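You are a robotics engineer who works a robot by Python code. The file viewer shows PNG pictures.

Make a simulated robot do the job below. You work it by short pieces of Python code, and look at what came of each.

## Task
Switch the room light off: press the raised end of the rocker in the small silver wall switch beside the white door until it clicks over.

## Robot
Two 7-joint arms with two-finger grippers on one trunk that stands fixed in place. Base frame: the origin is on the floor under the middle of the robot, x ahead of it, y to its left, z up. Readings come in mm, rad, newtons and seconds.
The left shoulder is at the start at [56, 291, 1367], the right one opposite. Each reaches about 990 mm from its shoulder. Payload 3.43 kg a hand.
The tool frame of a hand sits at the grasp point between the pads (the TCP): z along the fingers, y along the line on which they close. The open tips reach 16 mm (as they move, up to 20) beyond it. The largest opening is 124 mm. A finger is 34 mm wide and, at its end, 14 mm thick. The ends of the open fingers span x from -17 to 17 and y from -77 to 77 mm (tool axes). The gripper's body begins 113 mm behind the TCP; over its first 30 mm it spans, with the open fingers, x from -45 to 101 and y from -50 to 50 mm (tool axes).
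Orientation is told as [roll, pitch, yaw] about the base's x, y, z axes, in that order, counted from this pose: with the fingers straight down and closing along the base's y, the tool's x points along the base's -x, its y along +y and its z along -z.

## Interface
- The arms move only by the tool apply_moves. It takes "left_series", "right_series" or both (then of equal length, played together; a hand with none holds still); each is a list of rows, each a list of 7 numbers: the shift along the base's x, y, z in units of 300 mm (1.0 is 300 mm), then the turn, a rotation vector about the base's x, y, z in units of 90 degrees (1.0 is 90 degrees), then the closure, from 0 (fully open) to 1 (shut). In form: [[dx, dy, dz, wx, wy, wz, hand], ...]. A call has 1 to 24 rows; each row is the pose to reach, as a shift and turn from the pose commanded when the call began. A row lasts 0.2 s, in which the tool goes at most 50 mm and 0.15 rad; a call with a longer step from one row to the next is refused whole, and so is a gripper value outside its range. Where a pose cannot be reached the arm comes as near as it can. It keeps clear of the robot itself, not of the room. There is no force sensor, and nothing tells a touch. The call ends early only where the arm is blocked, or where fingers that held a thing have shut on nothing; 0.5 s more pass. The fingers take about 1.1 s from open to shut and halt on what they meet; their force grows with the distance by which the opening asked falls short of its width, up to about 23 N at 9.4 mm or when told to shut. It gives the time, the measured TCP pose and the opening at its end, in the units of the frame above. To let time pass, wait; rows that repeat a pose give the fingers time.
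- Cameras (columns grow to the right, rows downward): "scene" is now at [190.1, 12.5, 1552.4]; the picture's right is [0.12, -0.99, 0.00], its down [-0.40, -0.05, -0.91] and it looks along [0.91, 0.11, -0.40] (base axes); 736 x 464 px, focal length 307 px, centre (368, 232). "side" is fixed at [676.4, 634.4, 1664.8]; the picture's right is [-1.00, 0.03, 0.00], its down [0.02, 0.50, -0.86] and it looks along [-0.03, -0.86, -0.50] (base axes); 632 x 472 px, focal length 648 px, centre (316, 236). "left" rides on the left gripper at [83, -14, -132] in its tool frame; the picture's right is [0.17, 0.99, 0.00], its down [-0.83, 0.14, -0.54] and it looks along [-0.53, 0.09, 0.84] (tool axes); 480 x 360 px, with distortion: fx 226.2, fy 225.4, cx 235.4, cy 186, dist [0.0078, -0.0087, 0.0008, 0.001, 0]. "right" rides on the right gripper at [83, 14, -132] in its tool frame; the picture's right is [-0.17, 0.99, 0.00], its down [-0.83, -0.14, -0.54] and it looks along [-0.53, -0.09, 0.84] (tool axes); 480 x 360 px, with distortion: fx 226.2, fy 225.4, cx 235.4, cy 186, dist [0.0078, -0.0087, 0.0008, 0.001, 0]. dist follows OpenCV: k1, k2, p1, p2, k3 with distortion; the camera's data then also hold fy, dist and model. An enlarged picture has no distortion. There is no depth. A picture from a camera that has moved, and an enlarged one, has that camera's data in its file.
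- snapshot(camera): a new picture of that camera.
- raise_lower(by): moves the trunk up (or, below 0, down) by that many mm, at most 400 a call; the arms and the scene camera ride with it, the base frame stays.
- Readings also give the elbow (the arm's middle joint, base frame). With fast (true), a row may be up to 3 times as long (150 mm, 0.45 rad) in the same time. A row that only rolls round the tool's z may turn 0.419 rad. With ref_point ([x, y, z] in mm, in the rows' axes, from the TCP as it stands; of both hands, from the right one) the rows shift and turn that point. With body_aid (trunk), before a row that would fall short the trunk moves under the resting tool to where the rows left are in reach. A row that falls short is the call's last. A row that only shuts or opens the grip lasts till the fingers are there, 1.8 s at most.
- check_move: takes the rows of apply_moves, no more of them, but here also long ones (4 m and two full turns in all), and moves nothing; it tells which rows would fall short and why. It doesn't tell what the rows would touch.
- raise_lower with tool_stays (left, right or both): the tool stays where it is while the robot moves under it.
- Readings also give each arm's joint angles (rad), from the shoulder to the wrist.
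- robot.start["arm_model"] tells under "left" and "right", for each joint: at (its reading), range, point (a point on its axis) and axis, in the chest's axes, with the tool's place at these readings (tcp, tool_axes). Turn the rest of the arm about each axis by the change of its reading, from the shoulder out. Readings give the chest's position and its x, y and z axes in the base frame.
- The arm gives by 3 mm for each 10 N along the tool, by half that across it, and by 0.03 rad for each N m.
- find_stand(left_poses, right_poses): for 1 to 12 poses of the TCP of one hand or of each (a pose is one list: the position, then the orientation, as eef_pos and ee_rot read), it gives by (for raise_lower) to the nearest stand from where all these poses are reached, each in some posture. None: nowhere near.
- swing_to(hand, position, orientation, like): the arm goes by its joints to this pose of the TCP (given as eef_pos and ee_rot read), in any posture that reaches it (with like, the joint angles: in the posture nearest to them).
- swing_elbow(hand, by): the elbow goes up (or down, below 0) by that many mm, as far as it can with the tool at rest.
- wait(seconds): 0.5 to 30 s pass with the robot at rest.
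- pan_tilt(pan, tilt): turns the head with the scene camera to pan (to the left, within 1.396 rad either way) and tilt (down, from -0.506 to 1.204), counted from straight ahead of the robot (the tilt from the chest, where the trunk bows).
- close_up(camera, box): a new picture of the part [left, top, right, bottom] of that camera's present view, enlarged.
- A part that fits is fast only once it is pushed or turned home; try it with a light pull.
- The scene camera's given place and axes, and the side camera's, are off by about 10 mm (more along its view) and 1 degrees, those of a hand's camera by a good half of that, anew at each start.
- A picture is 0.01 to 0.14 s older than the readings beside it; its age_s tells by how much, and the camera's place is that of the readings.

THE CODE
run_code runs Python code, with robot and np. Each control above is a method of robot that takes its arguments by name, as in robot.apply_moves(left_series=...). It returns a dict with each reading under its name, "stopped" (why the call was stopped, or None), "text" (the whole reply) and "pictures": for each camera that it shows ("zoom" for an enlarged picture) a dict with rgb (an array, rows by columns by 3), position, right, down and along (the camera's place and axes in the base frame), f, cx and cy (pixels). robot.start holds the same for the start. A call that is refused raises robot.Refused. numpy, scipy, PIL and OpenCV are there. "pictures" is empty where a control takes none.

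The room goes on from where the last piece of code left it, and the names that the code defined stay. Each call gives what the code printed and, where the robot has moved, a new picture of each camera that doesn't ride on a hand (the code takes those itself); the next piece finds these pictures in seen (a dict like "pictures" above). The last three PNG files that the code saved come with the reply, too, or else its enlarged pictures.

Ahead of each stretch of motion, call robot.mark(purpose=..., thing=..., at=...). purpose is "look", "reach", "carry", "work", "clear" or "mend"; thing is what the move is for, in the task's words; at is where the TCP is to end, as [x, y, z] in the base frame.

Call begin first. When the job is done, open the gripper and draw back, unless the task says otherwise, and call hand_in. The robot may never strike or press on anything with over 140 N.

Request:
begin()

```text
The code runs in /workdir/runs/start0.
t: 0.0
left_eef_pos: [530.8, 258.6, 1366.3]
left_ee_rot: [-0.001, -0.001, 0.001]
left_width: 124.1
left_joint angles: [2.897, 0.38, -2.213, 1.538, -1.459, 0.874, 2.478]
left_elbow: [278.5, 407.8, 1655.9]
right_eef_pos: [491.6, -148.0, 1388.8]
right_ee_rot: [-0.002, 0.0, 0.0]
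right_width: 123.7
right_joint angles: [2.908, 0.236, -2.026, 1.562, -1.459, 0.937, 2.721]
right_elbow: [281.4, -352.4, 1675.6]
trunk travel left (down, up): [-516.0, 75.0]
chest position: [38.2, -0.1, 1373.5]
chest axes: [[0.9358, 0.0, -0.3525], [0.0, 1.0, 0.0], [0.3525, 0.0, 0.9358]]
head pan, tilt: [0.119, 0.415]
at 0 s; pictures: scene, side
```

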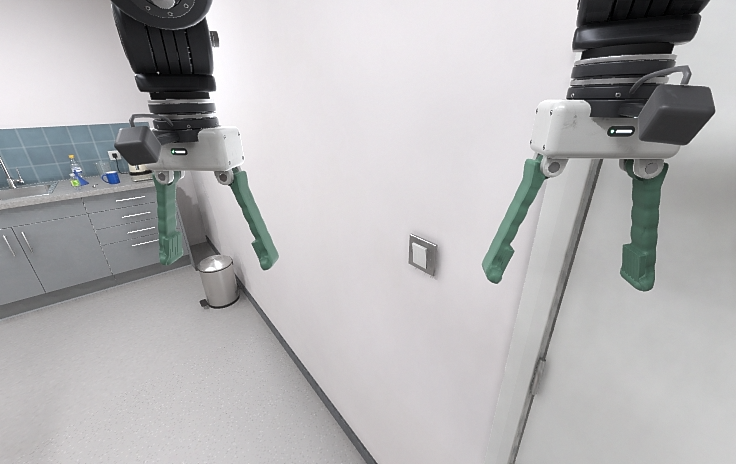

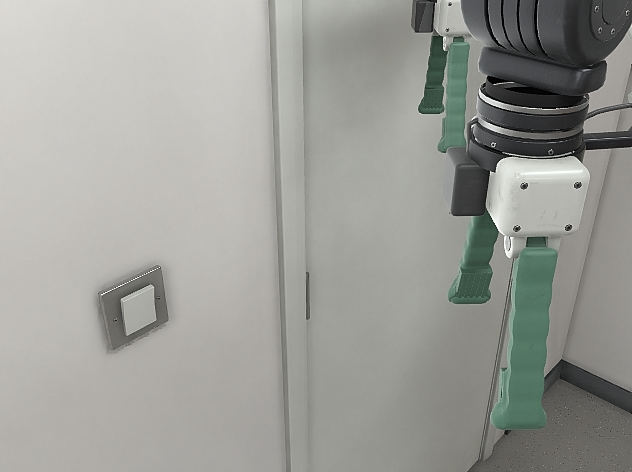

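```python
from PIL import Image
print(robot.start.keys())
for k,v in robot.start['pictures'].items():
    print(k,{a:b for a,b in v.items() if a!='rgb'})
z1=robot.close_up(camera='scene',box=[383,220,463,290])
z2=robot.close_up(camera='side',box=[80,250,190,365])
for z in (z1,z2):
    print(z['text']); p=z['pictures']['zoom']; print({a:b for a,b in p.items() if a!='rgb'},p['rgb'].shape)
Image.fromarray(z1['pictures']['zoom']['rgb']).save('z1.png')
Image.fromarray(z2['pictures']['zoom']['rgb']).save('z2.png')
print(robot.start['arm_model'])
```

```text
dict_keys(['stopped', 'text', 't', 'left_eef_pos', 'left_ee_rot', 'left_width', 'left_joint angles', 'left_elbow', 'right_eef_pos', 'right_ee_rot', 'right_width', 'right_joint angles', 'right_elbow', 'trunk travel left (down, up)', 'chest position', 'chest axes', 'head pan, tilt', 'pictures', 'arm_model'])
scene {'position': array([ 190.1,   12.5, 1552.4]), 'right': array([ 0.1179, -0.993 ,  0.    ]), 'down': array([-0.4013, -0.0477, -0.9147]), 'along': array([ 0.9083,  0.1079, -0.4041]), 'f': 307.1, 'cx': 368.0, 'cy': 232.0, 'age_s': 0.043}
right {'position': array([ 408. , -133.8, 1522.9]), 'right': array([1.657e-01, 9.862e-01, 2.000e-04]), 'down': array([ 0.8308, -0.1398,  0.5388]), 'along': array([ 0.5314, -0.089 , -0.8424]), 'f': 226.2, 'cx': 235.4, 'cy': 186.0, 'fy': 225.4, 'dist': array([ 0.0078, -0.0087,  0.0008,  0.001 ,  0.    ]), 'model': 'radial', 'age_s': 0.034}
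left {'position': array([ 448.1,  245.1, 1500.9]), 'right': array([-1.641e-01,  9.864e-01, -4.000e-04]), 'down': array([0.83  , 0.1383, 0.5404]), 'along': array([ 0.5331,  0.0883, -0.8415]), 'f': 226.2, 'cx': 235.4, 'cy': 186.0, 'fy': 225.4, 'dist': array([ 0.0078, -0.0087,  0.0008,  0.001 ,  0.    ]), 'model': 'radial', 'age_s': 0.02}
side {'position': array([ 676.4,  634.4, 1664.8]), 'right': array([-0.9995,  0.0324,  0.    ]), 'down': array([ 0.0163,  0.5017, -0.8649]), 'along': array([-0.028 , -0.8644, -0.502 ]), 'f': 648.4, 'cx': 316.0, 'cy': 236.0, 'age_s': 0.089}
6.63 times; it has an f, cx and cy of its own
{'position': array([ 190.1,   12.5, 1552.4]), 'right': array([ 0.1179, -0.993 ,  0.    ]), 'down': array([-0.4013, -0.0477, -0.9147]), 'along': array([ 0.9083,  0.1079, -0.4041]), 'f': 2035.7, 'cx': 3.4, 'cy': 79.5, 'age_s': 0.043} (464, 736, 3)
4.10 times; it has an f, cx and cy of its own
{'position': array([ 676.4,  634.4, 1664.8]), 'right': array([-0.9995,  0.0324,  0.    ]), 'down': array([ 0.0163,  0.5017, -0.8649]), 'along': array([-0.028 , -0.8644, -0.502 ]), 'f': 2661.3, 'cx': 1058.9, 'cy': -57.5, 'age_s': 0.089} (472, 632, 3)
{'left': {'at': [2.89725, 0.38013, -2.21273, 1.53798, -1.45997, 0.87371, 2.47819], 'range': [[-1.15192, 2.96706], [-0.40143, 2.56563], [-2.56563, 2.56563], [0.03491, 2.51327], [-1.46608, 1.46608], [-2.00713, 2.00713], [-3.00197, 3.00197]], 'point': [[20.0, 216.1, 0.0], [20.0, 291.0, 0.0], [45.9, 333.8, 104.0], [127.4, 409.9, 351.3], [315.4, 221.5, 427.6], [378.9, 259.4, 396.5], [398.3, 259.4, 345.1]], 'axis': [[0.0, -1.0, 0.0], [-0.9703, 0.0, 0.2419], [-0.2246, -0.371, -0.901], [0.7234, 0.5561, -0.4093], [-0.2031, -0.3952, -0.8958], [-0.5758, 0.7882, -0.2172], [-0.3526, 0.0002, 0.9358]], 'slides': [False, False, False, False, False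, False, False], 'tcp': [465.3, 259.4, 167.3], 'tool_axes': [[-0.9358, 0.0004, -0.3526], [0.0005, 1.0, 0.0], [0.3526, -0.0002, -0.9358]]}, 'right': {'at': [2.90737, 0.23527, -2.02633, 1.56137, -1.45997, 0.93777, 2.72132], 'range': [[-1.15192, 2.96706], [-0.40143, 2.56563], [-2.56563, 2.56563], [0.03491, 2.51327], [-1.46608, 1.46608], [-2.00713, 2.00713], [-3.00197, 3.00197]], 'point': [[20.0, -216.0, 0.0], [20.0, -291.0, 0.0], [46.1, -317.9, 109.2], [122.2, -352.6, 367.2], [260.9, -120.9, 427.9], [332.9, -147.3, 404.3], [352.3, -147.3, 352.9]], 'axis': [[0.0, -1.0, 0.0], [0.9727, 0.0, -0.2321], [0.2257, -0.2331, 0.9459], [-0.8497, 0.4278, 0.3082], [0.2212, -0.2413, 0.9449], [0.3817, 0.913, 0.1438], [0.3525, 0.0, -0.9358]], 'slides': [False, False, False, False, False, False, False], 'tcp': [419.3, -147.3, 175.1], 'tool_axes': [[-0.9358, -0.0002, -0.3525], [-0.0002, 1.0, 0.0], [0.3525, 0.0, -0.9358]]}}
at 0 s; pictures: z1.png, z2.png
```

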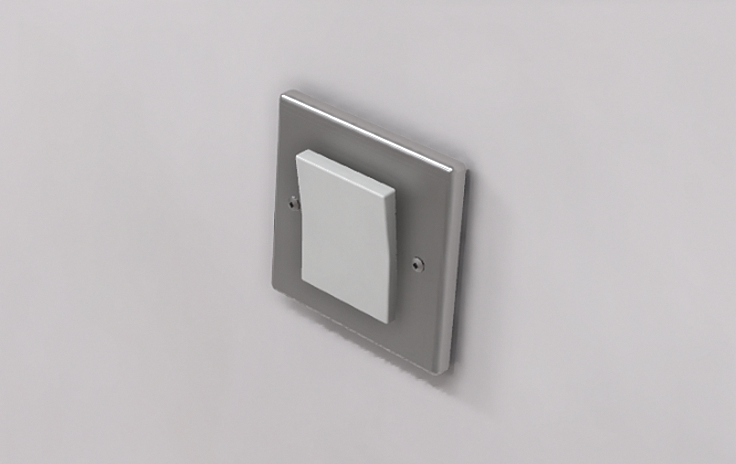

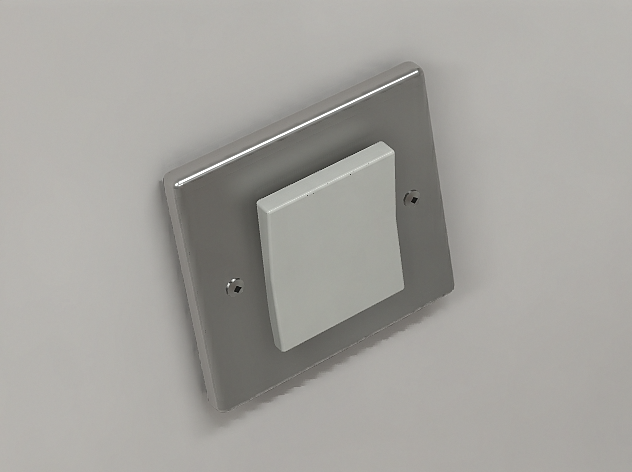

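```python
def ray(p,u,v):
    if 'dist' in p:
        import cv2
        K=np.array([[p['f'],0,p['cx']],[0,p['fy'],p['cy']],[0,0,1]])
        x,y=cv2.undistortPoints(np.array([[[u,v]]],float),K,np.array(p['dist']))[0,0]
    else:
        x=(u-p['cx'])/p['f']; y=(v-p['cy'])/p['f']
    d=np.array(p['along'])+x*np.array(p['right'])+y*np.array(p['down'])
    return np.array(p['position'],float), d/np.linalg.norm(d)
def tri(rays):
    A=np.zeros((3,3));b=np.zeros(3)
    for o,d in rays:
        M=np.eye(3)-np.outer(d,d);A+=M;b+=M@o
    X=np.linalg.solve(A,b)
    return X,[np.linalg.norm(np.cross(X-o,d)) for o,d in rays]
def proj(p,X):
    d=np.array(X)-p['position']
    z=d@p['along']
    return np.array([p['cx']+p['f']*(d@p['right'])/z,p['cy']+p.get('fy',p['f'])*(d@p['down'])/z])
P1=z1['pictures']['zoom'];P2=z2['pictures']['zoom']
pts={'sL':((294,203),(235,288)),'sR':((418,265),(413,200)),
'rTL':((297,156),(266,212)),'rTR':((386,197),(393,152)),'rBL':((302,279),(284,351)),'rBR':((387,323),(404,288)),
'pTL':((281,95),(175,185)),'pTR':((453,172),(421,70)),'pBL':((272,288),(222,411)),'pBR':((438,375),(454,290))}
np.set_printoptions(precision=3,suppress=True)
W={}
for k,(a,b) in pts.items():
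    X,e=tri([ray(P1,*a),ray(P2,*b)]);W[k]=X;print(k,X.round(1),np.round(e,1))
S=robot.start['pictures']['scene']
for uv in [(237,290),(368,463),(300,373)]:
    o,d=ray(S,*uv);print(o-d*o[2]/d[2])
Image.fromarray(robot.start['pictures']['left']['rgb']).save('l.png')
Image.fromarray(robot.start['pictures']['right']['rgb']).save('r.png')
Image.fromarray(S['rgb']).resize((1472,928),Image.LANCZOS).save('s.png')
```

```text
sL [ 904.9  -13.6 1180.9] [6.9 6.9]
sR [ 860.   -58.2 1180.5] [7.3 7.3]
rTL [ 891.4  -13.3 1208.3] [6.4 6.4]
rTR [ 860.2  -44.7 1207.9] [7. 7.]
rBL [ 895.5  -18.2 1152.7] [6.7 6.7]
rBR [ 864.7  -49.3 1152.7] [7.1 7.1]
pTL [ 913.7   -6.6 1223.3] [6.4 6.4]
pTR [ 853.6  -67.1 1222.9] [6.8 6.8]
pBL [ 914.    -7.5 1138. ] [6.2 6.2]
pBR [ 854.1  -68.4 1137.4] [7.6 7.6]
[2295.162 1418.563    0.   ]
[1052.119  114.872    0.   ]
[1504.901  588.715   -0.   ]
at 0 s; pictures: l.png, r.png, s.png
```

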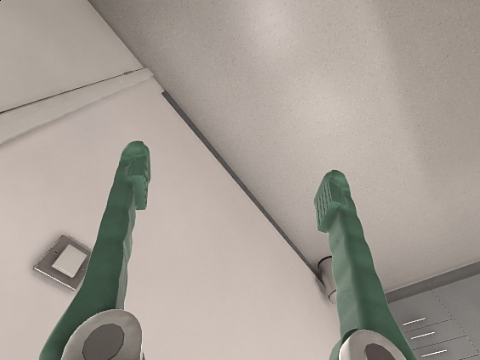

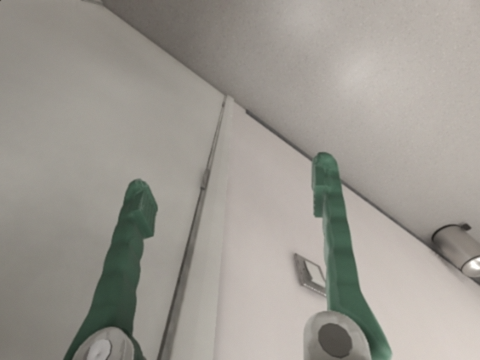

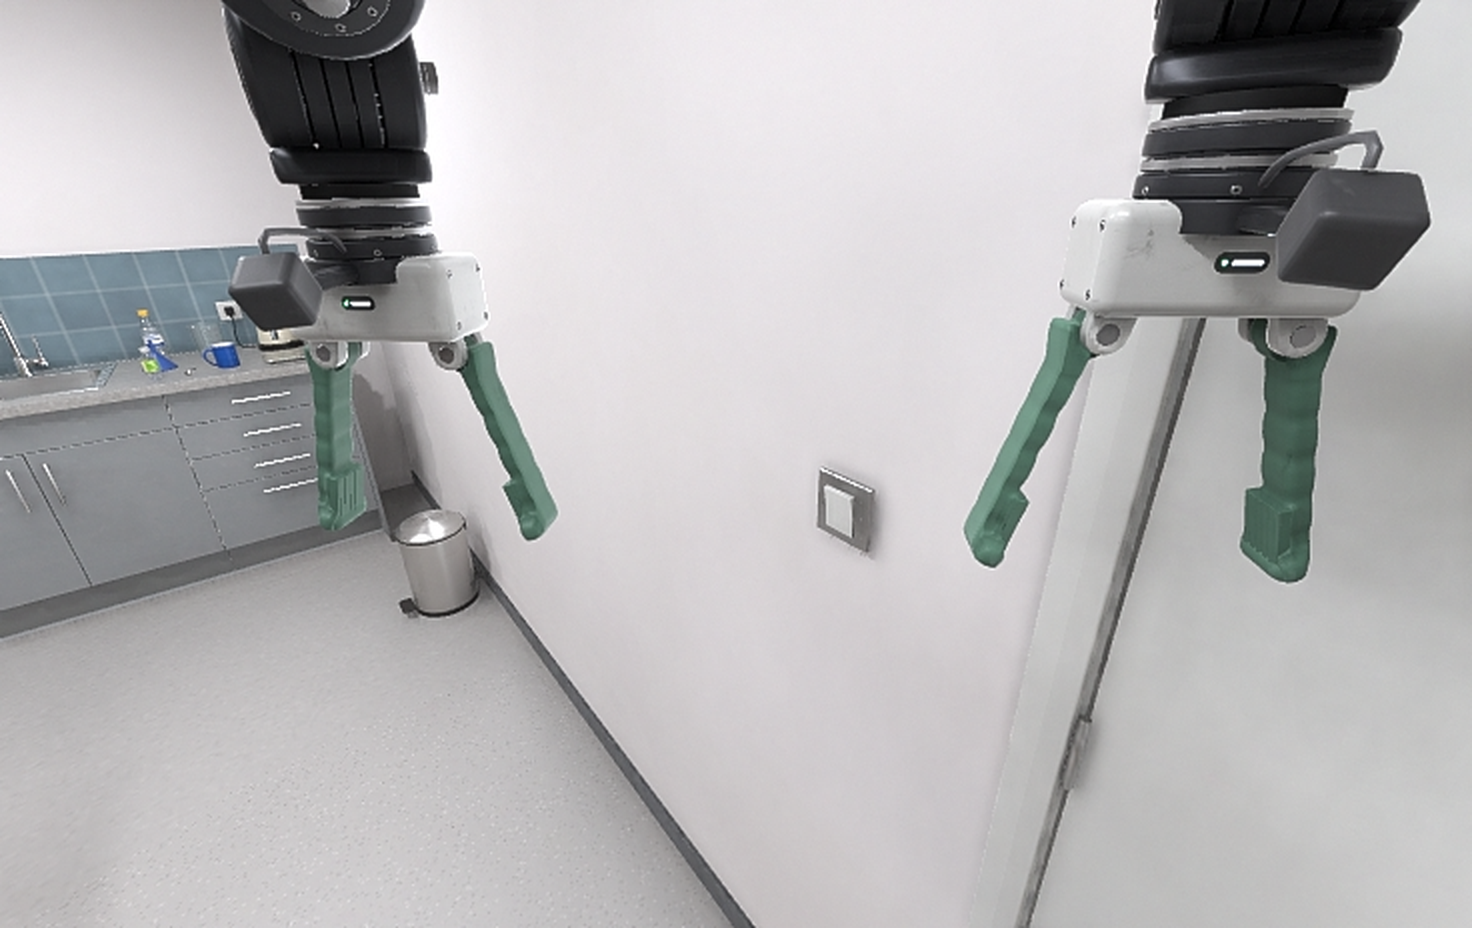

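```python
z3=robot.close_up(camera='left',box=[20,225,110,300])
z4=robot.close_up(camera='right',box=[275,240,355,305])
P3=z3['pictures']['zoom'];P4=z4['pictures']['zoom']
for p in (P3,P4): print({a:b for a,b in p.items() if a!='rgb'},p['rgb'].shape)
Image.fromarray(P3['rgb']).resize((960,720),Image.LANCZOS).save('z3.png')
Image.fromarray(P4['rgb']).resize((960,720),Image.LANCZOS).save('z4.png')
for k in W: print(k,(proj(P3,W[k])*2).round(),(proj(P4,W[k])*2).round())
```

```text
{'position': array([ 448.1,  245.1, 1500.9]), 'right': array([-0.164,  0.986, -0.   ]), 'down': array([0.83 , 0.138, 0.54 ]), 'along': array([ 0.533,  0.088, -0.842]), 'f': 1072.6, 'cx': 1050.2, 'cy': -185.1, 'age_s': 0.02} (358, 480, 3)
{'position': array([ 408. , -133.8, 1522.9]), 'right': array([0.166, 0.986, 0.   ]), 'down': array([ 0.831, -0.14 ,  0.539]), 'along': array([ 0.531, -0.089, -0.842]), 'f': 1246.4, 'cx': -197.0, 'cy': -297.6, 'age_s': 0.034} (358, 480, 3)
sL [656. 376.] [531. 380.]
sR [399. 218.] [319. 267.]
rTL [572. 442.] [576. 454.]
rTR [380. 329.] [421. 374.]
rBL [695. 249.] [472. 247.]
rBR [528. 142.] [330. 171.]
pTL [586. 571.] [629. 583.]
pTR [200. 357.] [326. 432.]
pBL [787. 258.] [498. 241.]
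pBR [471.  51.] [226.  94.]
at 0 s; pictures: z3.png, z4.png
```

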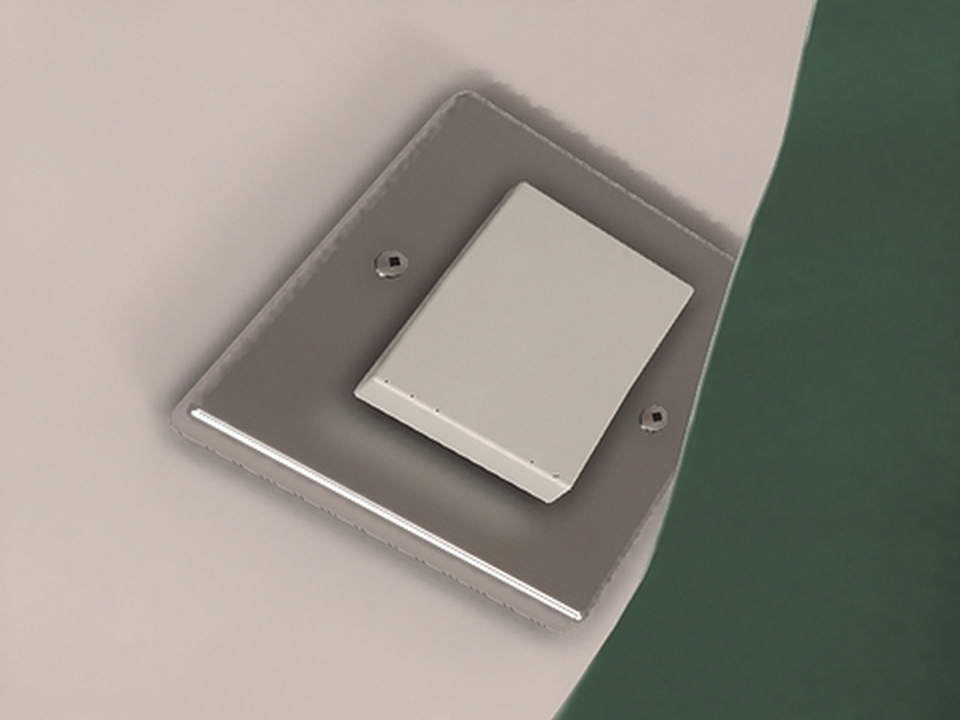

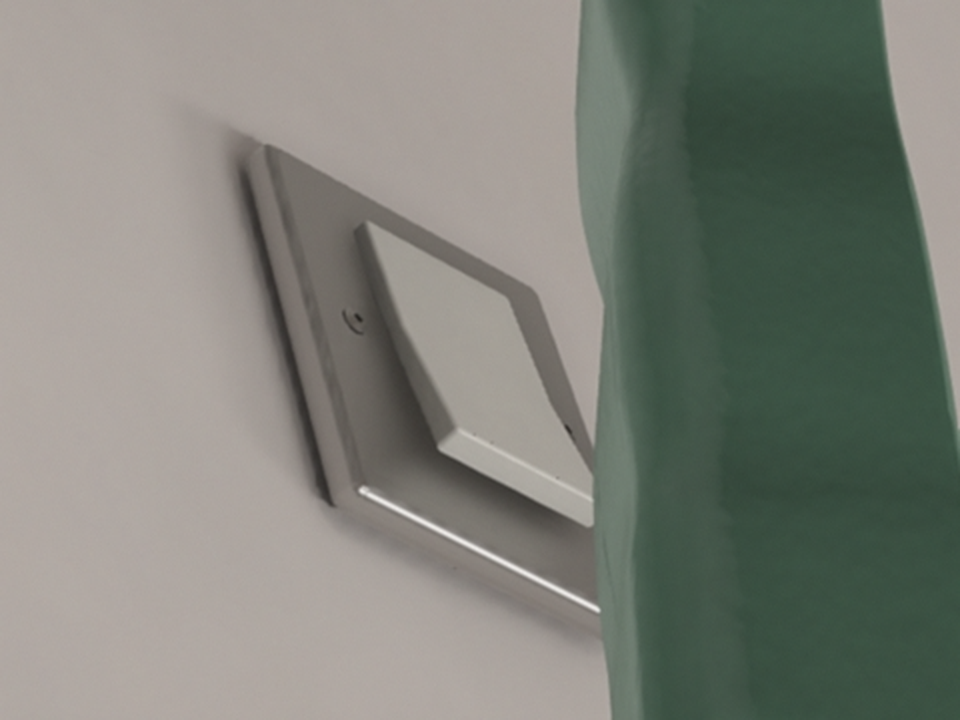

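```python
from scipy.optimize import least_squares
from scipy.spatial.transform import Rotation as Rot
obs=[]
for k,(a,b) in pts.items():
    obs.append(('scene',P1,k,a));obs.append(('side',P2,k,b))
sy=358/720
for k,uv in {'sL':(656,416),'sR':(394,261),'rTL':(570,487),'rTR':(372,375),'rBL':(693,290),'rBR':(524,182),'pTL':(582,617),'pTR':(190,410),'pBR':(465,90)}.items():
    obs.append(('left',P3,k,(uv[0]/2,uv[1]*sy)))
for k,uv in {'sL':(569,430),'sR':(358,318),'rTR':(457,428),'rBL':(508,297),'rBR':(367,222),'pTR':(360,488),'pBR':(267,143),'pBL':(536,290)}.items():
    obs.append(('right',P4,k,(uv[0]/2,uv[1]*sy)))
def corr(p,e):
    Rm=np.array([p['right'],p['down'],p['along']]).T
    R2=Rm@Rot.from_rotvec(e[3:]).as_matrix()
    q=dict(p);q['position']=p['position']+Rm@e[:3];q['right'],q['down'],q['along']=R2.T
    return q
cams=['scene','side','left','right']
sig={'scene':[6,6,10,.01,.01,.01],'side':[6,6,10,.01,.01,.01],'left':[3.5,3.5,5,.006,.006,.006],'right':[3.5,3.5,5,.006,.006,.006]}
def BA(obs,W0,extra=None):
    ks=list(W0)
    def f(x):
        E={c:x[6*i:6*i+6] for i,c in enumerate(cams)}
        X={k:x[24+3*i:27+3*i] for i,k in enumerate(ks)}
        r=[E[c]/sig[c] for c in cams]
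        for c,p,k,uv in obs:
            r.append((proj(corr(p,E[c]),X[k])-uv)/(1.0 if k[0]=='s' else 2.5))
        if extra: r.append(extra(E,X))
        return np.concatenate(r)
    x0=np.concatenate([np.zeros(24)]+[W0[k] for k in ks])
    s=least_squares(f,x0,x_scale='jac')
    C=np.linalg.inv(s.jac.T@s.jac)
    return {c:s.x[6*i:6*i+6] for i,c in enumerate(cams)},{k:s.x[24+3*i:27+3*i] for i,k in enumerate(ks)},np.sqrt(np.diag(C))[24:27],s.cost
E,X,sd,c=BA(obs,W)
print(E,sd,c)
u=(X['sL']-X['sR'])+(X['pTL']-X['pTR'])+(X['pBL']-X['pBR']);u[2]=0;u/=np.linalg.norm(u)
n=np.array([u[1],-u[0],0]) # into wall
C0=(X['pTL']+X['pTR']+X['pBL']+X['pBR'])/4
print(u,n,C0,np.degrees(np.arctan2(n[1],n[0])))
for k in X: d=X[k]-C0;print(k,X[k].round(1),np.round([d@u,d[2],-d@n],1))
```

```text
{'scene': array([-2.011, -0.591,  4.875,  0.003, -0.006,  0.005]), 'side': array([-1.255, -2.972, -2.356,  0.011, -0.005, -0.003]), 'left': array([-0.301, -0.121,  1.887, -0.002,  0.   ,  0.002]), 'right': array([-0.479, -1.195, -1.272,  0.003, -0.001, -0.002])} [6.718 3.524 5.475] 4.66969921819617
[0.702 0.712 0.   ] [ 0.712 -0.702  0.   ] [ 884.932  -32.653 1189.375] -44.60471656135559
sL [ 905.7   -8.8 1189.5] [31.6  0.1  1.9]
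sR [ 861.3  -53.3 1189.4] [-31.3   0.    2.3]
rTL [ 892.5   -8.7 1216.7] [22.3 27.3 11.4]
rTR [ 861.7  -40.4 1216.2] [-21.8  26.8  11.1]
rBL [ 896.3  -13.5 1162.1] [ 21.6 -27.3   5.4]
rBR [ 865.8  -44.4 1162. ] [-21.7 -27.3   5.4]
pTL [ 914.8   -2.2 1231.4] [42.6 42.   0.1]
pTR [ 855.6  -62.7 1231.1] [-42.   41.7  -0.3]
pBL [ 914.3   -2.7 1147.7] [ 42.  -41.7   0.1]
pBR [ 854.9  -63.  1147.3] [-42.6 -42.    0.1]
at 0 s; pictures: none, as the robot has not moved
```

```python
z5=robot.close_up(camera='side',box=[470,350,575,440])
z6=robot.close_up(camera='scene',box=[140,200,300,290])
Image.fromarray(z5['pictures']['zoom']['rgb']).save('z5.png')
Image.fromarray(z6['pictures']['zoom']['rgb']).save('z6.png')
R0=np.diag([-1.,1,-1])
def Rof(rpy): return Rot.from_euler('xyz',rpy).as_matrix()@R0
yaw=np.arctan2(n[1],n[0])
def rows(p0,r0,p1,r1,N,g0,g1,ease=True):
    w=(Rot.from_euler('xyz',r1)*Rot.from_euler('xyz',r0).inv()).as_rotvec()
    out=[]
    t=np.linspace(0,1,N+1)
    v=np.minimum(1,np.minimum((np.arange(N)+1)/3,(N-np.arange(N))/3)) if ease else np.ones(N)
    s=np.cumsum(v)/v.sum()
    for i in range(N):
        out.append([*((np.array(p1)-p0)*s[i]/300),*(w*s[i]/(np.pi/2)),g0+(g1-g0)*min(1,(i+1)/(0.6*N))])
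    return [[float(a) for a in r] for r in out]
p0=np.array(robot.start['left_eef_pos']);r0=np.array(robot.start['left_ee_rot'])
target=C0+np.array([0,0,19])-9.5*n
for dn in (15,25,35):
    r1=[0,-np.radians(90-dn),yaw]
    R1=Rof(r1)
    pc=target-R1@np.array([-13,0,18])
    p1=pc-50*n
    rw=rows(p0,r0,p1,r1,14,0,1)
    print(dn,R1[:,2],pc,p1)
    rw2=rw+[[*((pc+10*n-p0)/300),*rw[-1][3:]]]
    print(robot.check_move(left_series=rw2)['text'])
```

```text
15 [ 0.688 -0.678 -0.259] [ 863.394  -11.41  1200.476] [ 827.795   23.7   1200.476]
every row is in reach
25 [ 0.645 -0.636 -0.423] [ 862.642  -10.669 1204.2  ] [ 827.043   24.442 1204.2  ]
every row is in reach
35 [ 0.583 -0.575 -0.574] [ 862.361  -10.392 1208.05 ] [ 826.763   24.718 1208.05 ]
every row is in reach
at 0 s; pictures: scene, side, z5.png, z6.png
```

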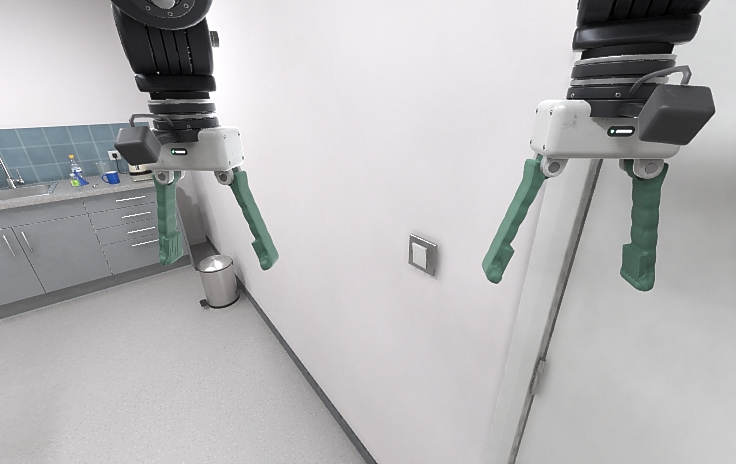

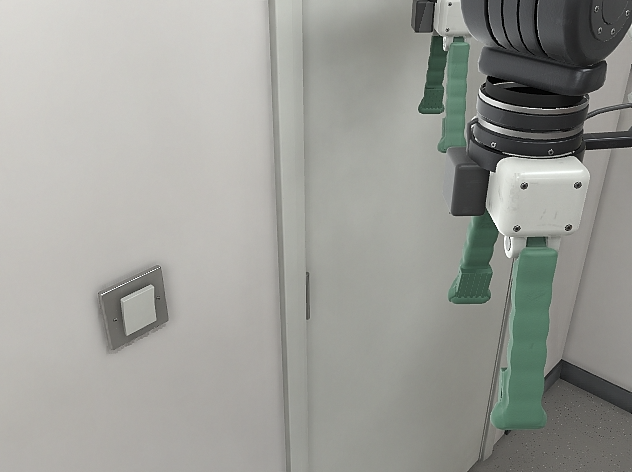

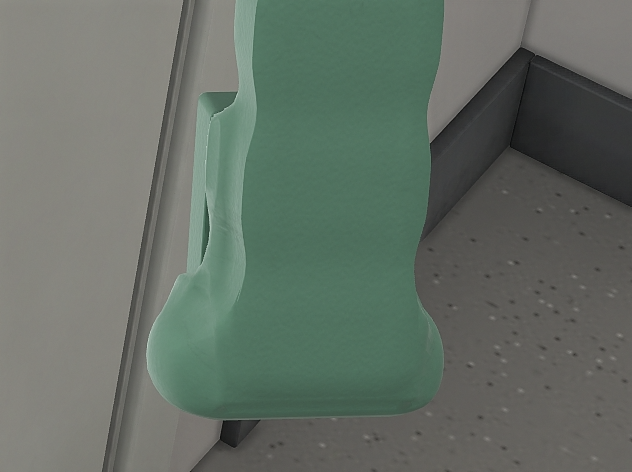

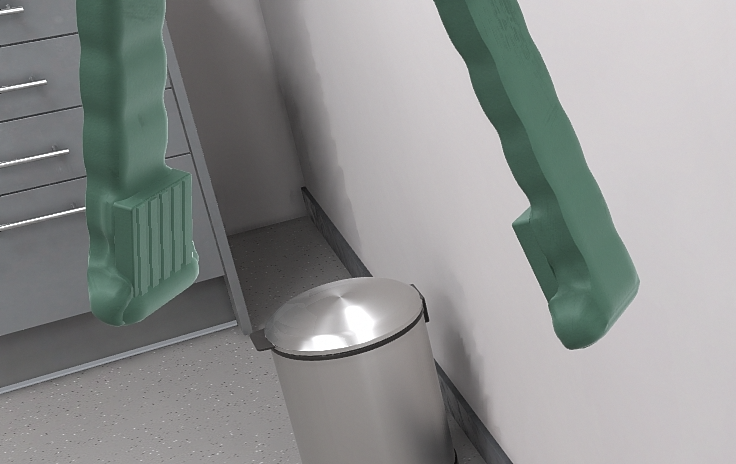

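```python
dn=25
r1=[0,-np.radians(90-dn),yaw];R1=Rof(r1)
pc=target-R1@np.array([-13,0,18]);p1=pc-40*n
rw=rows(p0,r0,p1,r1,13,0,1)
print(robot.check_move(left_series=rw)['text'])
robot.mark(purpose='reach',thing='raised end of the rocker in the silver wall switch',at=[float(a) for a in p1])
m1=robot.apply_moves(left_series=rw)
print(m1['text'],p1,r1)
sl=robot.snapshot(camera='left')['pictures']['left']
Image.fromarray(sl['rgb']).resize((960,720),Image.LANCZOS).save('l.png')
print(proj(sl,C0))
```

```text
every row is in reach
t: 3.1
left_eef_pos: [833.3, 17.5, 1203.8]
left_ee_rot: [0.001, -1.132, -0.779]
left_width: 0.2
left_joint angles: [2.11, 0.358, -2.021, 1.269, -0.136, -0.007, 1.876]
left_elbow: [421.6, 398.1, 1419.0]
right_eef_pos: [491.5, -148.2, 1388.9]
right_ee_rot: [-0.002, 0.0, 0.0]
right_width: 123.7
right_joint angles: [2.911, 0.234, -2.026, 1.56, -1.463, 0.939, 2.719]
right_elbow: [278.6, -353.0, 1674.9]
left joints allow a turn about the tool's z of: [5.236, -2.618]
trunk travel left (down, up): [-516.0, 75.0]
chest position: [37.7, -0.3, 1372.7]
chest axes: [[0.9352, 0.0, -0.354], [0.0, 1.0, 0.0001], [0.354, -0.0001, 0.9352]]
head pan, tilt: [0.119, 0.415] [ 834.163   17.42  1204.2  ] [0, np.float64(-1.1344640137963142), np.float64(-0.7784991659144983)]
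[232.804 162.215]
at 3 s; pictures: scene, side, l.png
```

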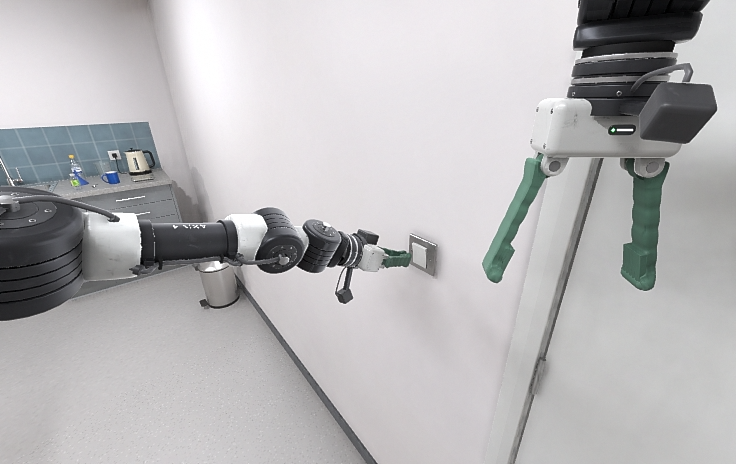

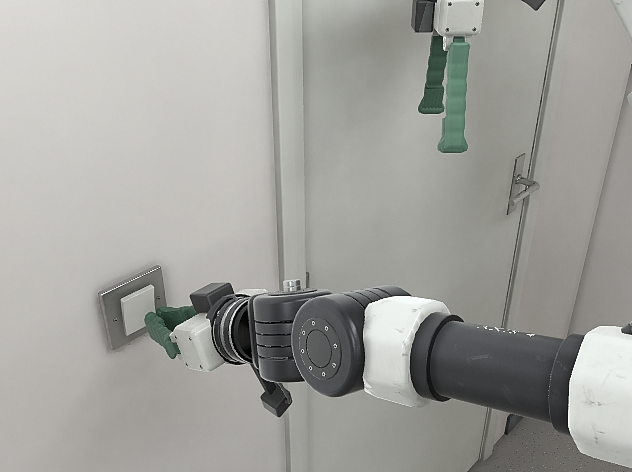

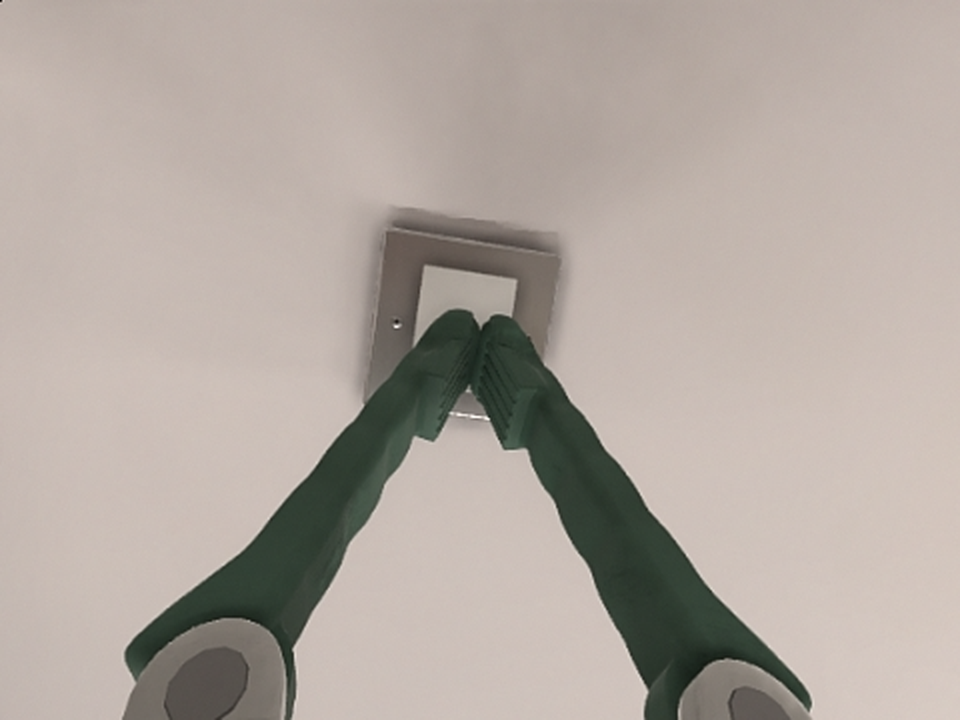

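```python
a1=robot.close_up(camera='left',box=[160,95,320,225])['pictures']['zoom']
a2=robot.close_up(camera='scene',box=[373,220,453,290])['pictures']['zoom']
a3=robot.close_up(camera='side',box=[90,255,200,365])['pictures']['zoom']
a4=robot.close_up(camera='right',box=[280,235,400,325])['pictures']['zoom']
print(a1['rgb'].shape)
Image.fromarray(a1['rgb']).resize((a1['rgb'].shape[1]*2,a1['rgb'].shape[0]*2),Image.LANCZOS).save('a1.png')
Image.fromarray(a2['rgb']).resize((1472,928),Image.LANCZOS).save('a2.png')
Image.fromarray(a3['rgb']).resize((1264,944),Image.LANCZOS).save('a3.png')
pm=np.array(m1['left_eef_pos']);Rm=Rof(m1['left_ee_rot'])
for k in X: print(k,2*proj(corr(a1,E['left']),X[k]),2*proj(corr(a2,E['scene']),X[k]),2*proj(corr(a3,E['side']),X[k]))
for t in ([-10,-7,10],[10,-7,10],[-10,7,10],[10,7,10]):
    q=pm+Rm@t;print(t,2*proj(corr(a1,E['left']),q),2*proj(corr(a2,E['scene']),q),2*proj(corr(a3,E['side']),q))
```

```text
(358, 480, 3)
sL [614.048 394.454] [719.344 404.11 ] [376.635 559.536]
sR [268.176 342.497] [967.454 527.24 ] [748.897 374.914]
rTL [548.313 542.282] [726.818 307.264] [442.126 401.718]
rTR [299.121 505.372] [905.685 391.392] [707.144 274.008]
rBL [588.253 232.213] [737.048 553.537] [478.595 691.305]
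rBR [342.538 192.693] [906.294 642.191] [729.396 559.451]
pTL [632.872 622.78 ] [695.323 186.121] [251.881 343.802]
pTR [181.312 561.289] [1041.34   338.046] [765.496 104.174]
pBL [706.583 171.555] [677.653 569.729] [350.586 818.877]
pBR [234.973  91.268] [1005.865  746.597] [834.411 562.003]
[-10, -7, 10] [392.471 514.226] [659.623 478.851] [826.832 493.097]
[10, -7, 10] [413.976 384.798] [621.092 583.415] [877.645 623.245]
[-10, 7, 10] [493.809 528.167] [603.892 450.203] [742.327 537.446]
[10, 7, 10] [521.936 400.686] [566.078 553.426] [794.155 668.88 ]
at 3 s; pictures: a1.png, a2.png, a3.png
```

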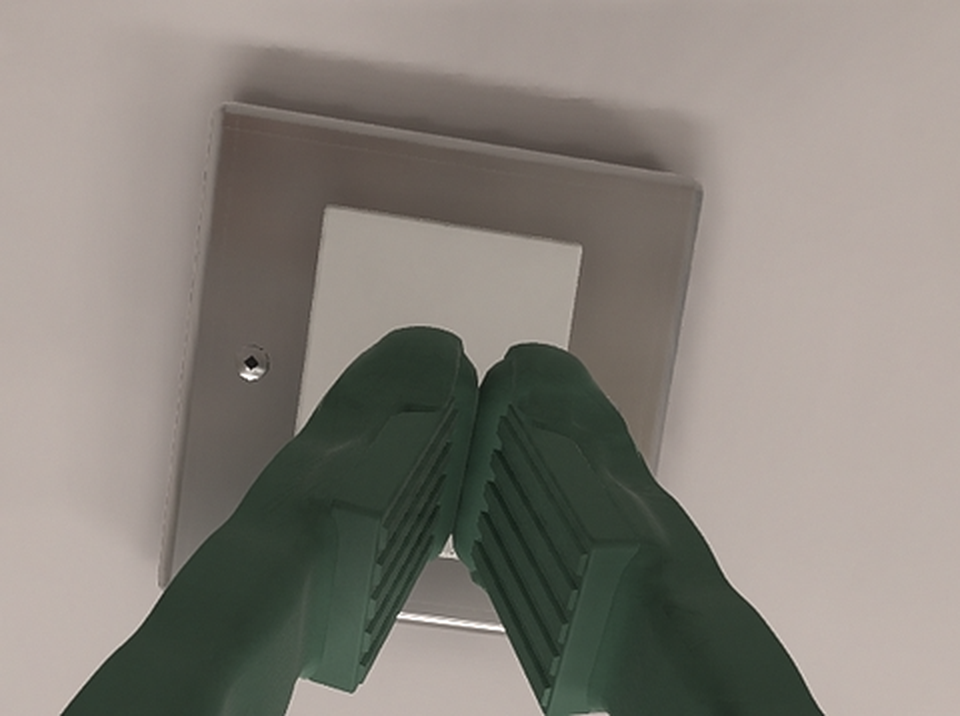

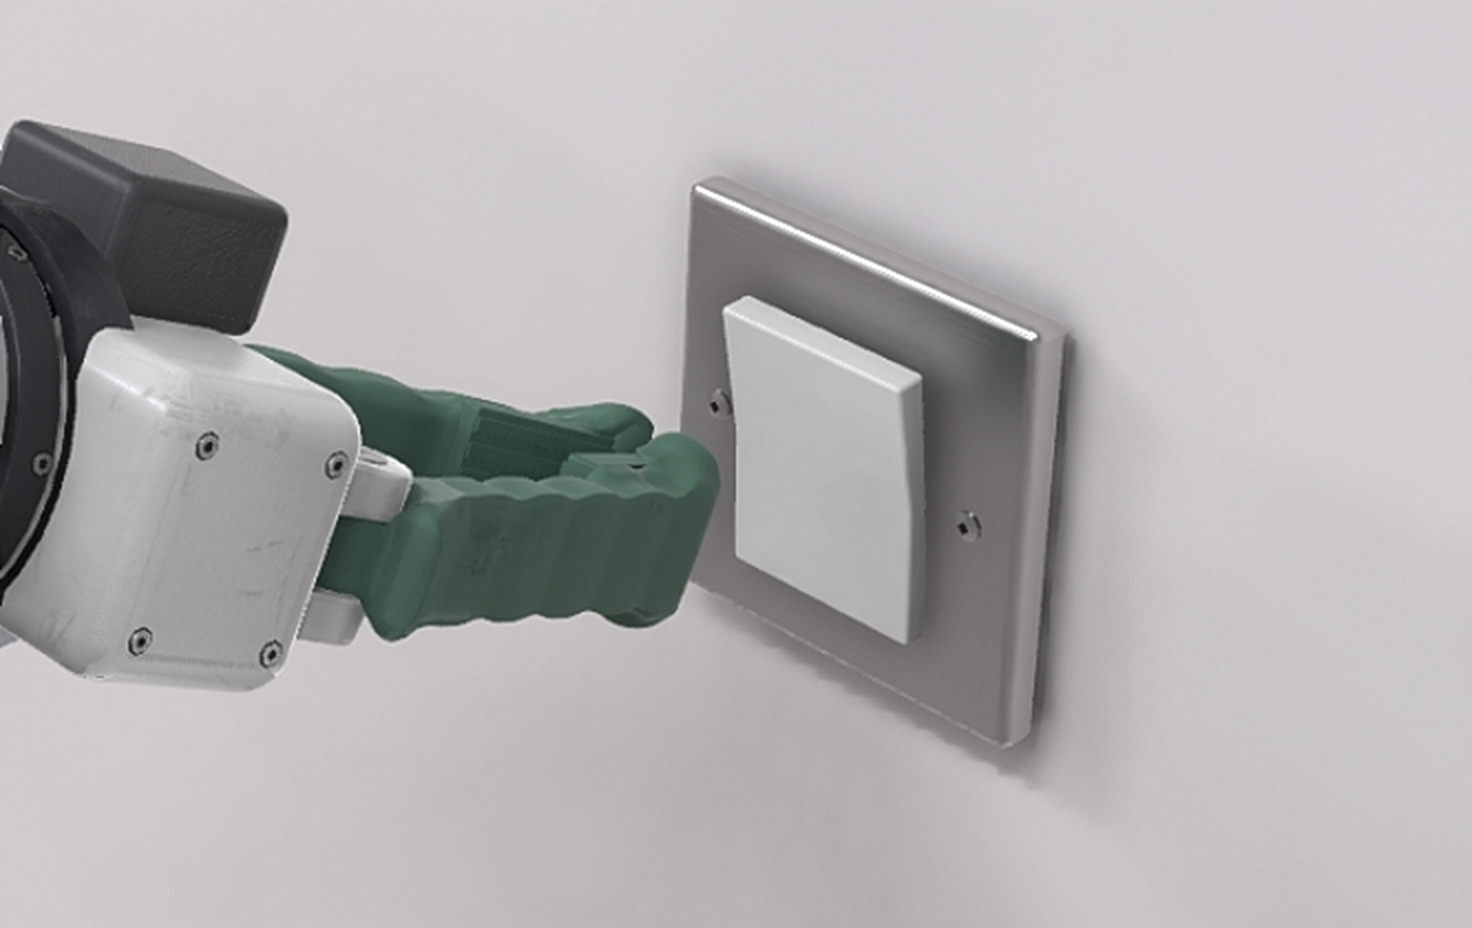

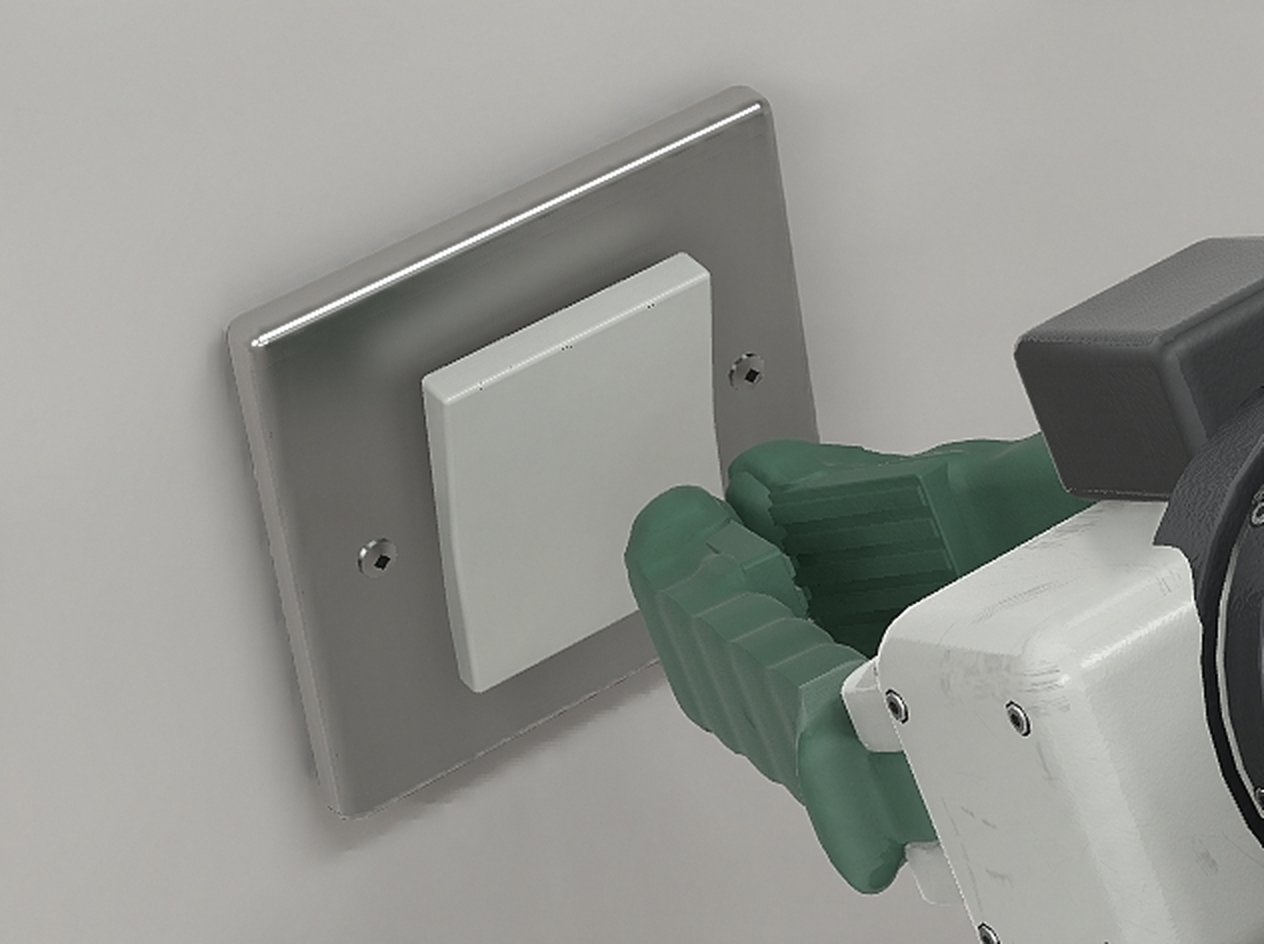

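```python
fo={'fR':((680,472),(772,484)),'fL':((616,440),(682,532))}
for k,(a,b) in fo.items():
    q,e=tri([ray(corr(a2,E['scene']),a[0]/2,a[1]/2),ray(corr(a3,E['side']),b[0]/2,b[1]/2)])
    d=q-C0;print(k,np.round([d@u,d[2],-d@n],1),e,'tool',Rm.T@(q-pm))
obs2=list(obs)
for k,uv in {'sR':(251,362),'rBR':(326,207),'rBL':(582,245),'pBR':(224,106),'pBL':(700,186),'pTR':(163,586)}.items():
    obs2.append(('left',a1,k,(uv[0]/2,uv[1]/2)))
W2=dict(X)
for k,(a,b) in fo.items():
    obs2.append(('scene',a2,k,(a[0]/2,a[1]/2)));obs2.append(('side',a3,k,(b[0]/2,b[1]/2)));W2[k]=pm.copy()
def extra(E,X):
    t=Rm.T@((X['fR']+X['fL'])/2-pm)
    return (t-[-10,0,12])/np.array([1.5,1,2])
E2,X2,sd,c=BA(obs2,W2,extra)
print(E2,sd,c)
C2=(X2['pTL']+X2['pTR']+X2['pBL']+X2['pBR'])/4;print(C2,C2-C0)
for k in X2: d=X2[k]-C2;print(k,X2[k].round(1),np.round([d@u,d[2],-d@n],1), Rm.T@(X2[k]-pm) if k[0]=='f' else '')
d=pm-C2;print('tcp',d@u,d[2],-d@n)
for t in ([-10,0,13],[10,0,13]): print(2*proj(corr(a1,E2['left']),pm+Rm@t))
Image.fromarray(a4['rgb']).resize((960,720),Image.LANCZOS).save('a4.png')
```

```text
fR [-4.6 17.1 49.9] [np.float64(0.6879113552564285), np.float64(0.6879113552566669)] tool [-11.833  -4.07   18.816]
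fL [10.8 17.6 50.8] [np.float64(0.6896173220141221), np.float64(0.689617322014336)] tool [-11.917  11.304  17.85 ]
{'scene': array([-1.71 , -1.318,  7.696, -0.   , -0.008,  0.009]), 'side': array([ 2.634, -0.892, -0.235,  0.012, -0.003, -0.001]), 'left': array([-1.471, -2.006,  2.358, -0.   ,  0.   ,  0.002]), 'right': array([ 1.41 , -2.742, -0.293,  0.005,  0.   , -0.003])} [1.504 1.448 1.525] 7.986650976724515
[ 878.197  -30.643 1190.696] [-6.735  2.01   1.322]
sL [ 898.8   -7.1 1190.8] [31.3  0.1  1.8] 
sR [ 854.5  -51.1 1190.9] [-31.2   0.2   2.5] 
rTL [ 885.8   -7.1 1217.6] [22.1 26.9 11.1] 
rTR [ 855.1  -38.4 1217.3] [-21.7  26.6  11. ] 
rBL [ 889.6  -11.7 1163.4] [ 21.5 -27.3   5.2] 
rBR [ 859.1  -42.3 1163.6] [-21.7 -27.1   5.5] 
pTL [ 908.    -0.8 1232.1] [42.2 41.4 -0.3] 
pTR [ 848.9  -60.4 1232.2] [-41.8  41.5  -0.1] 
pBL [ 907.3   -0.9 1149.4] [ 41.6 -41.3   0.1] 
pBR [ 848.6  -60.4 1149.2] [-42.  -41.5   0.2] 
fR [ 839.7    0.7 1207.8] [-4.7 17.1 49.4] [-10.582  -7.444  13.076]
fL [ 849.9   12.1 1208.3] [10.6 17.6 50.2] [-10.665   7.82   12.216]
tcp 2.749282530032575 13.10364488053574 65.77139774063895
[451.37  525.091]
[476.418 398.396]
at 3 s; pictures: a4.png
```

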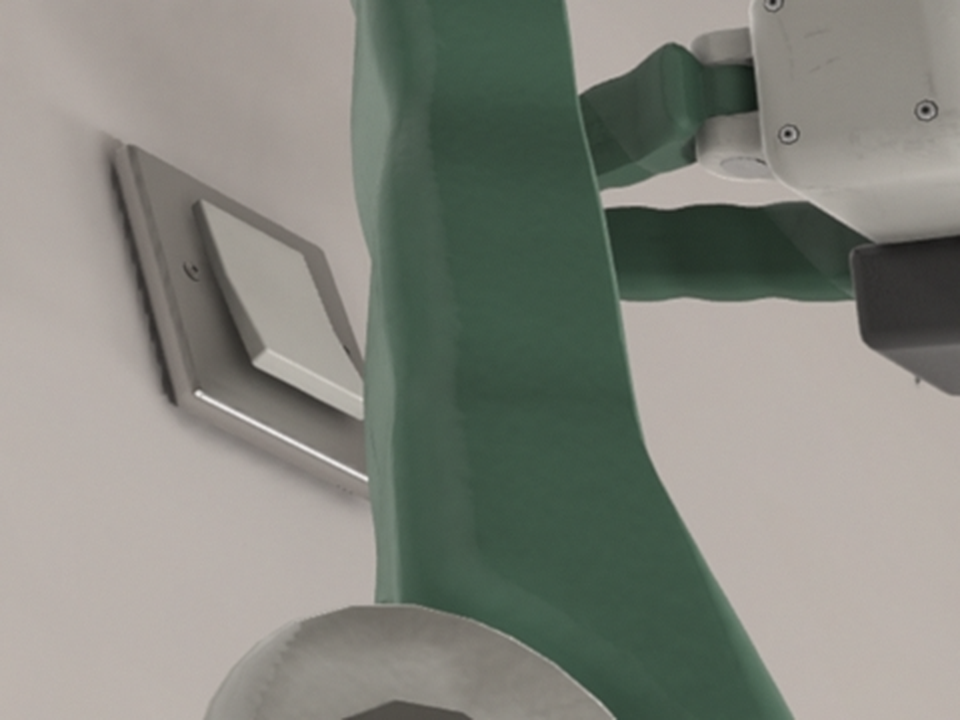

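```python
lat=-3*u+np.array([0,0,1.5])
ds=[9,20,28,33,36,38.5,40.5]
rw=[[*map(float,(d*n+lat*min(1,d/25))/300),0,0,0,1] for d in ds]
robot.mark(purpose='work',thing='raised end of the rocker in the silver wall switch',at=[float(a) for a in p1+ds[-1]*n+lat])
m2=robot.apply_moves(left_series=rw)
print(m2['text']);d=np.array(m2['left_eef_pos'])-pm;print(d@n,d@u,d[2])
b2=robot.close_up(camera='scene',box=[373,220,453,290])['pictures']['zoom']
b3=robot.close_up(camera='side',box=[90,255,200,365])['pictures']['zoom']
b4=robot.close_up(camera='right',box=[275,240,355,305])['pictures']['zoom']
Image.fromarray(b2['rgb']).save('b2.png');Image.fromarray(b3['rgb']).save('b3.png');Image.fromarray(b4['rgb']).resize((960,720),Image.LANCZOS).save('b4.png')
```

```text
t: 4.8
left_eef_pos: [859.5, -10.1, 1205.8]
left_ee_rot: [-0.001, -1.132, -0.777]
left_width: 0.2
left_joint angles: [2.082, 0.244, -2.016, 1.093, -0.143, 0.059, 1.892]
left_elbow: [433.8, 354.9, 1409.7]
right_eef_pos: [490.6, -146.4, 1390.9]
right_ee_rot: [-0.004, -0.002, 0.0]
right_width: 123.7
right_joint angles: [2.908, 0.236, -2.026, 1.56, -1.461, 0.937, 2.721]
right_elbow: [283.6, -355.4, 1673.4]
left joints allow a turn about the tool's z of: [5.236, -2.793]
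trunk travel left (down, up): [-516.0, 75.0]
chest position: [36.5, 1.1, 1374.0]
chest axes: [[0.936, -0.0002, -0.3519], [-0.0001, 1.0, -0.0008], [0.3519, 0.0008, 0.936]]
head pan, tilt: [0.119, 0.415]
38.03460989165475 -1.252377894104243 2.0
at 5 s; pictures: scene, side, b2.png, b3.png, b4.png
```

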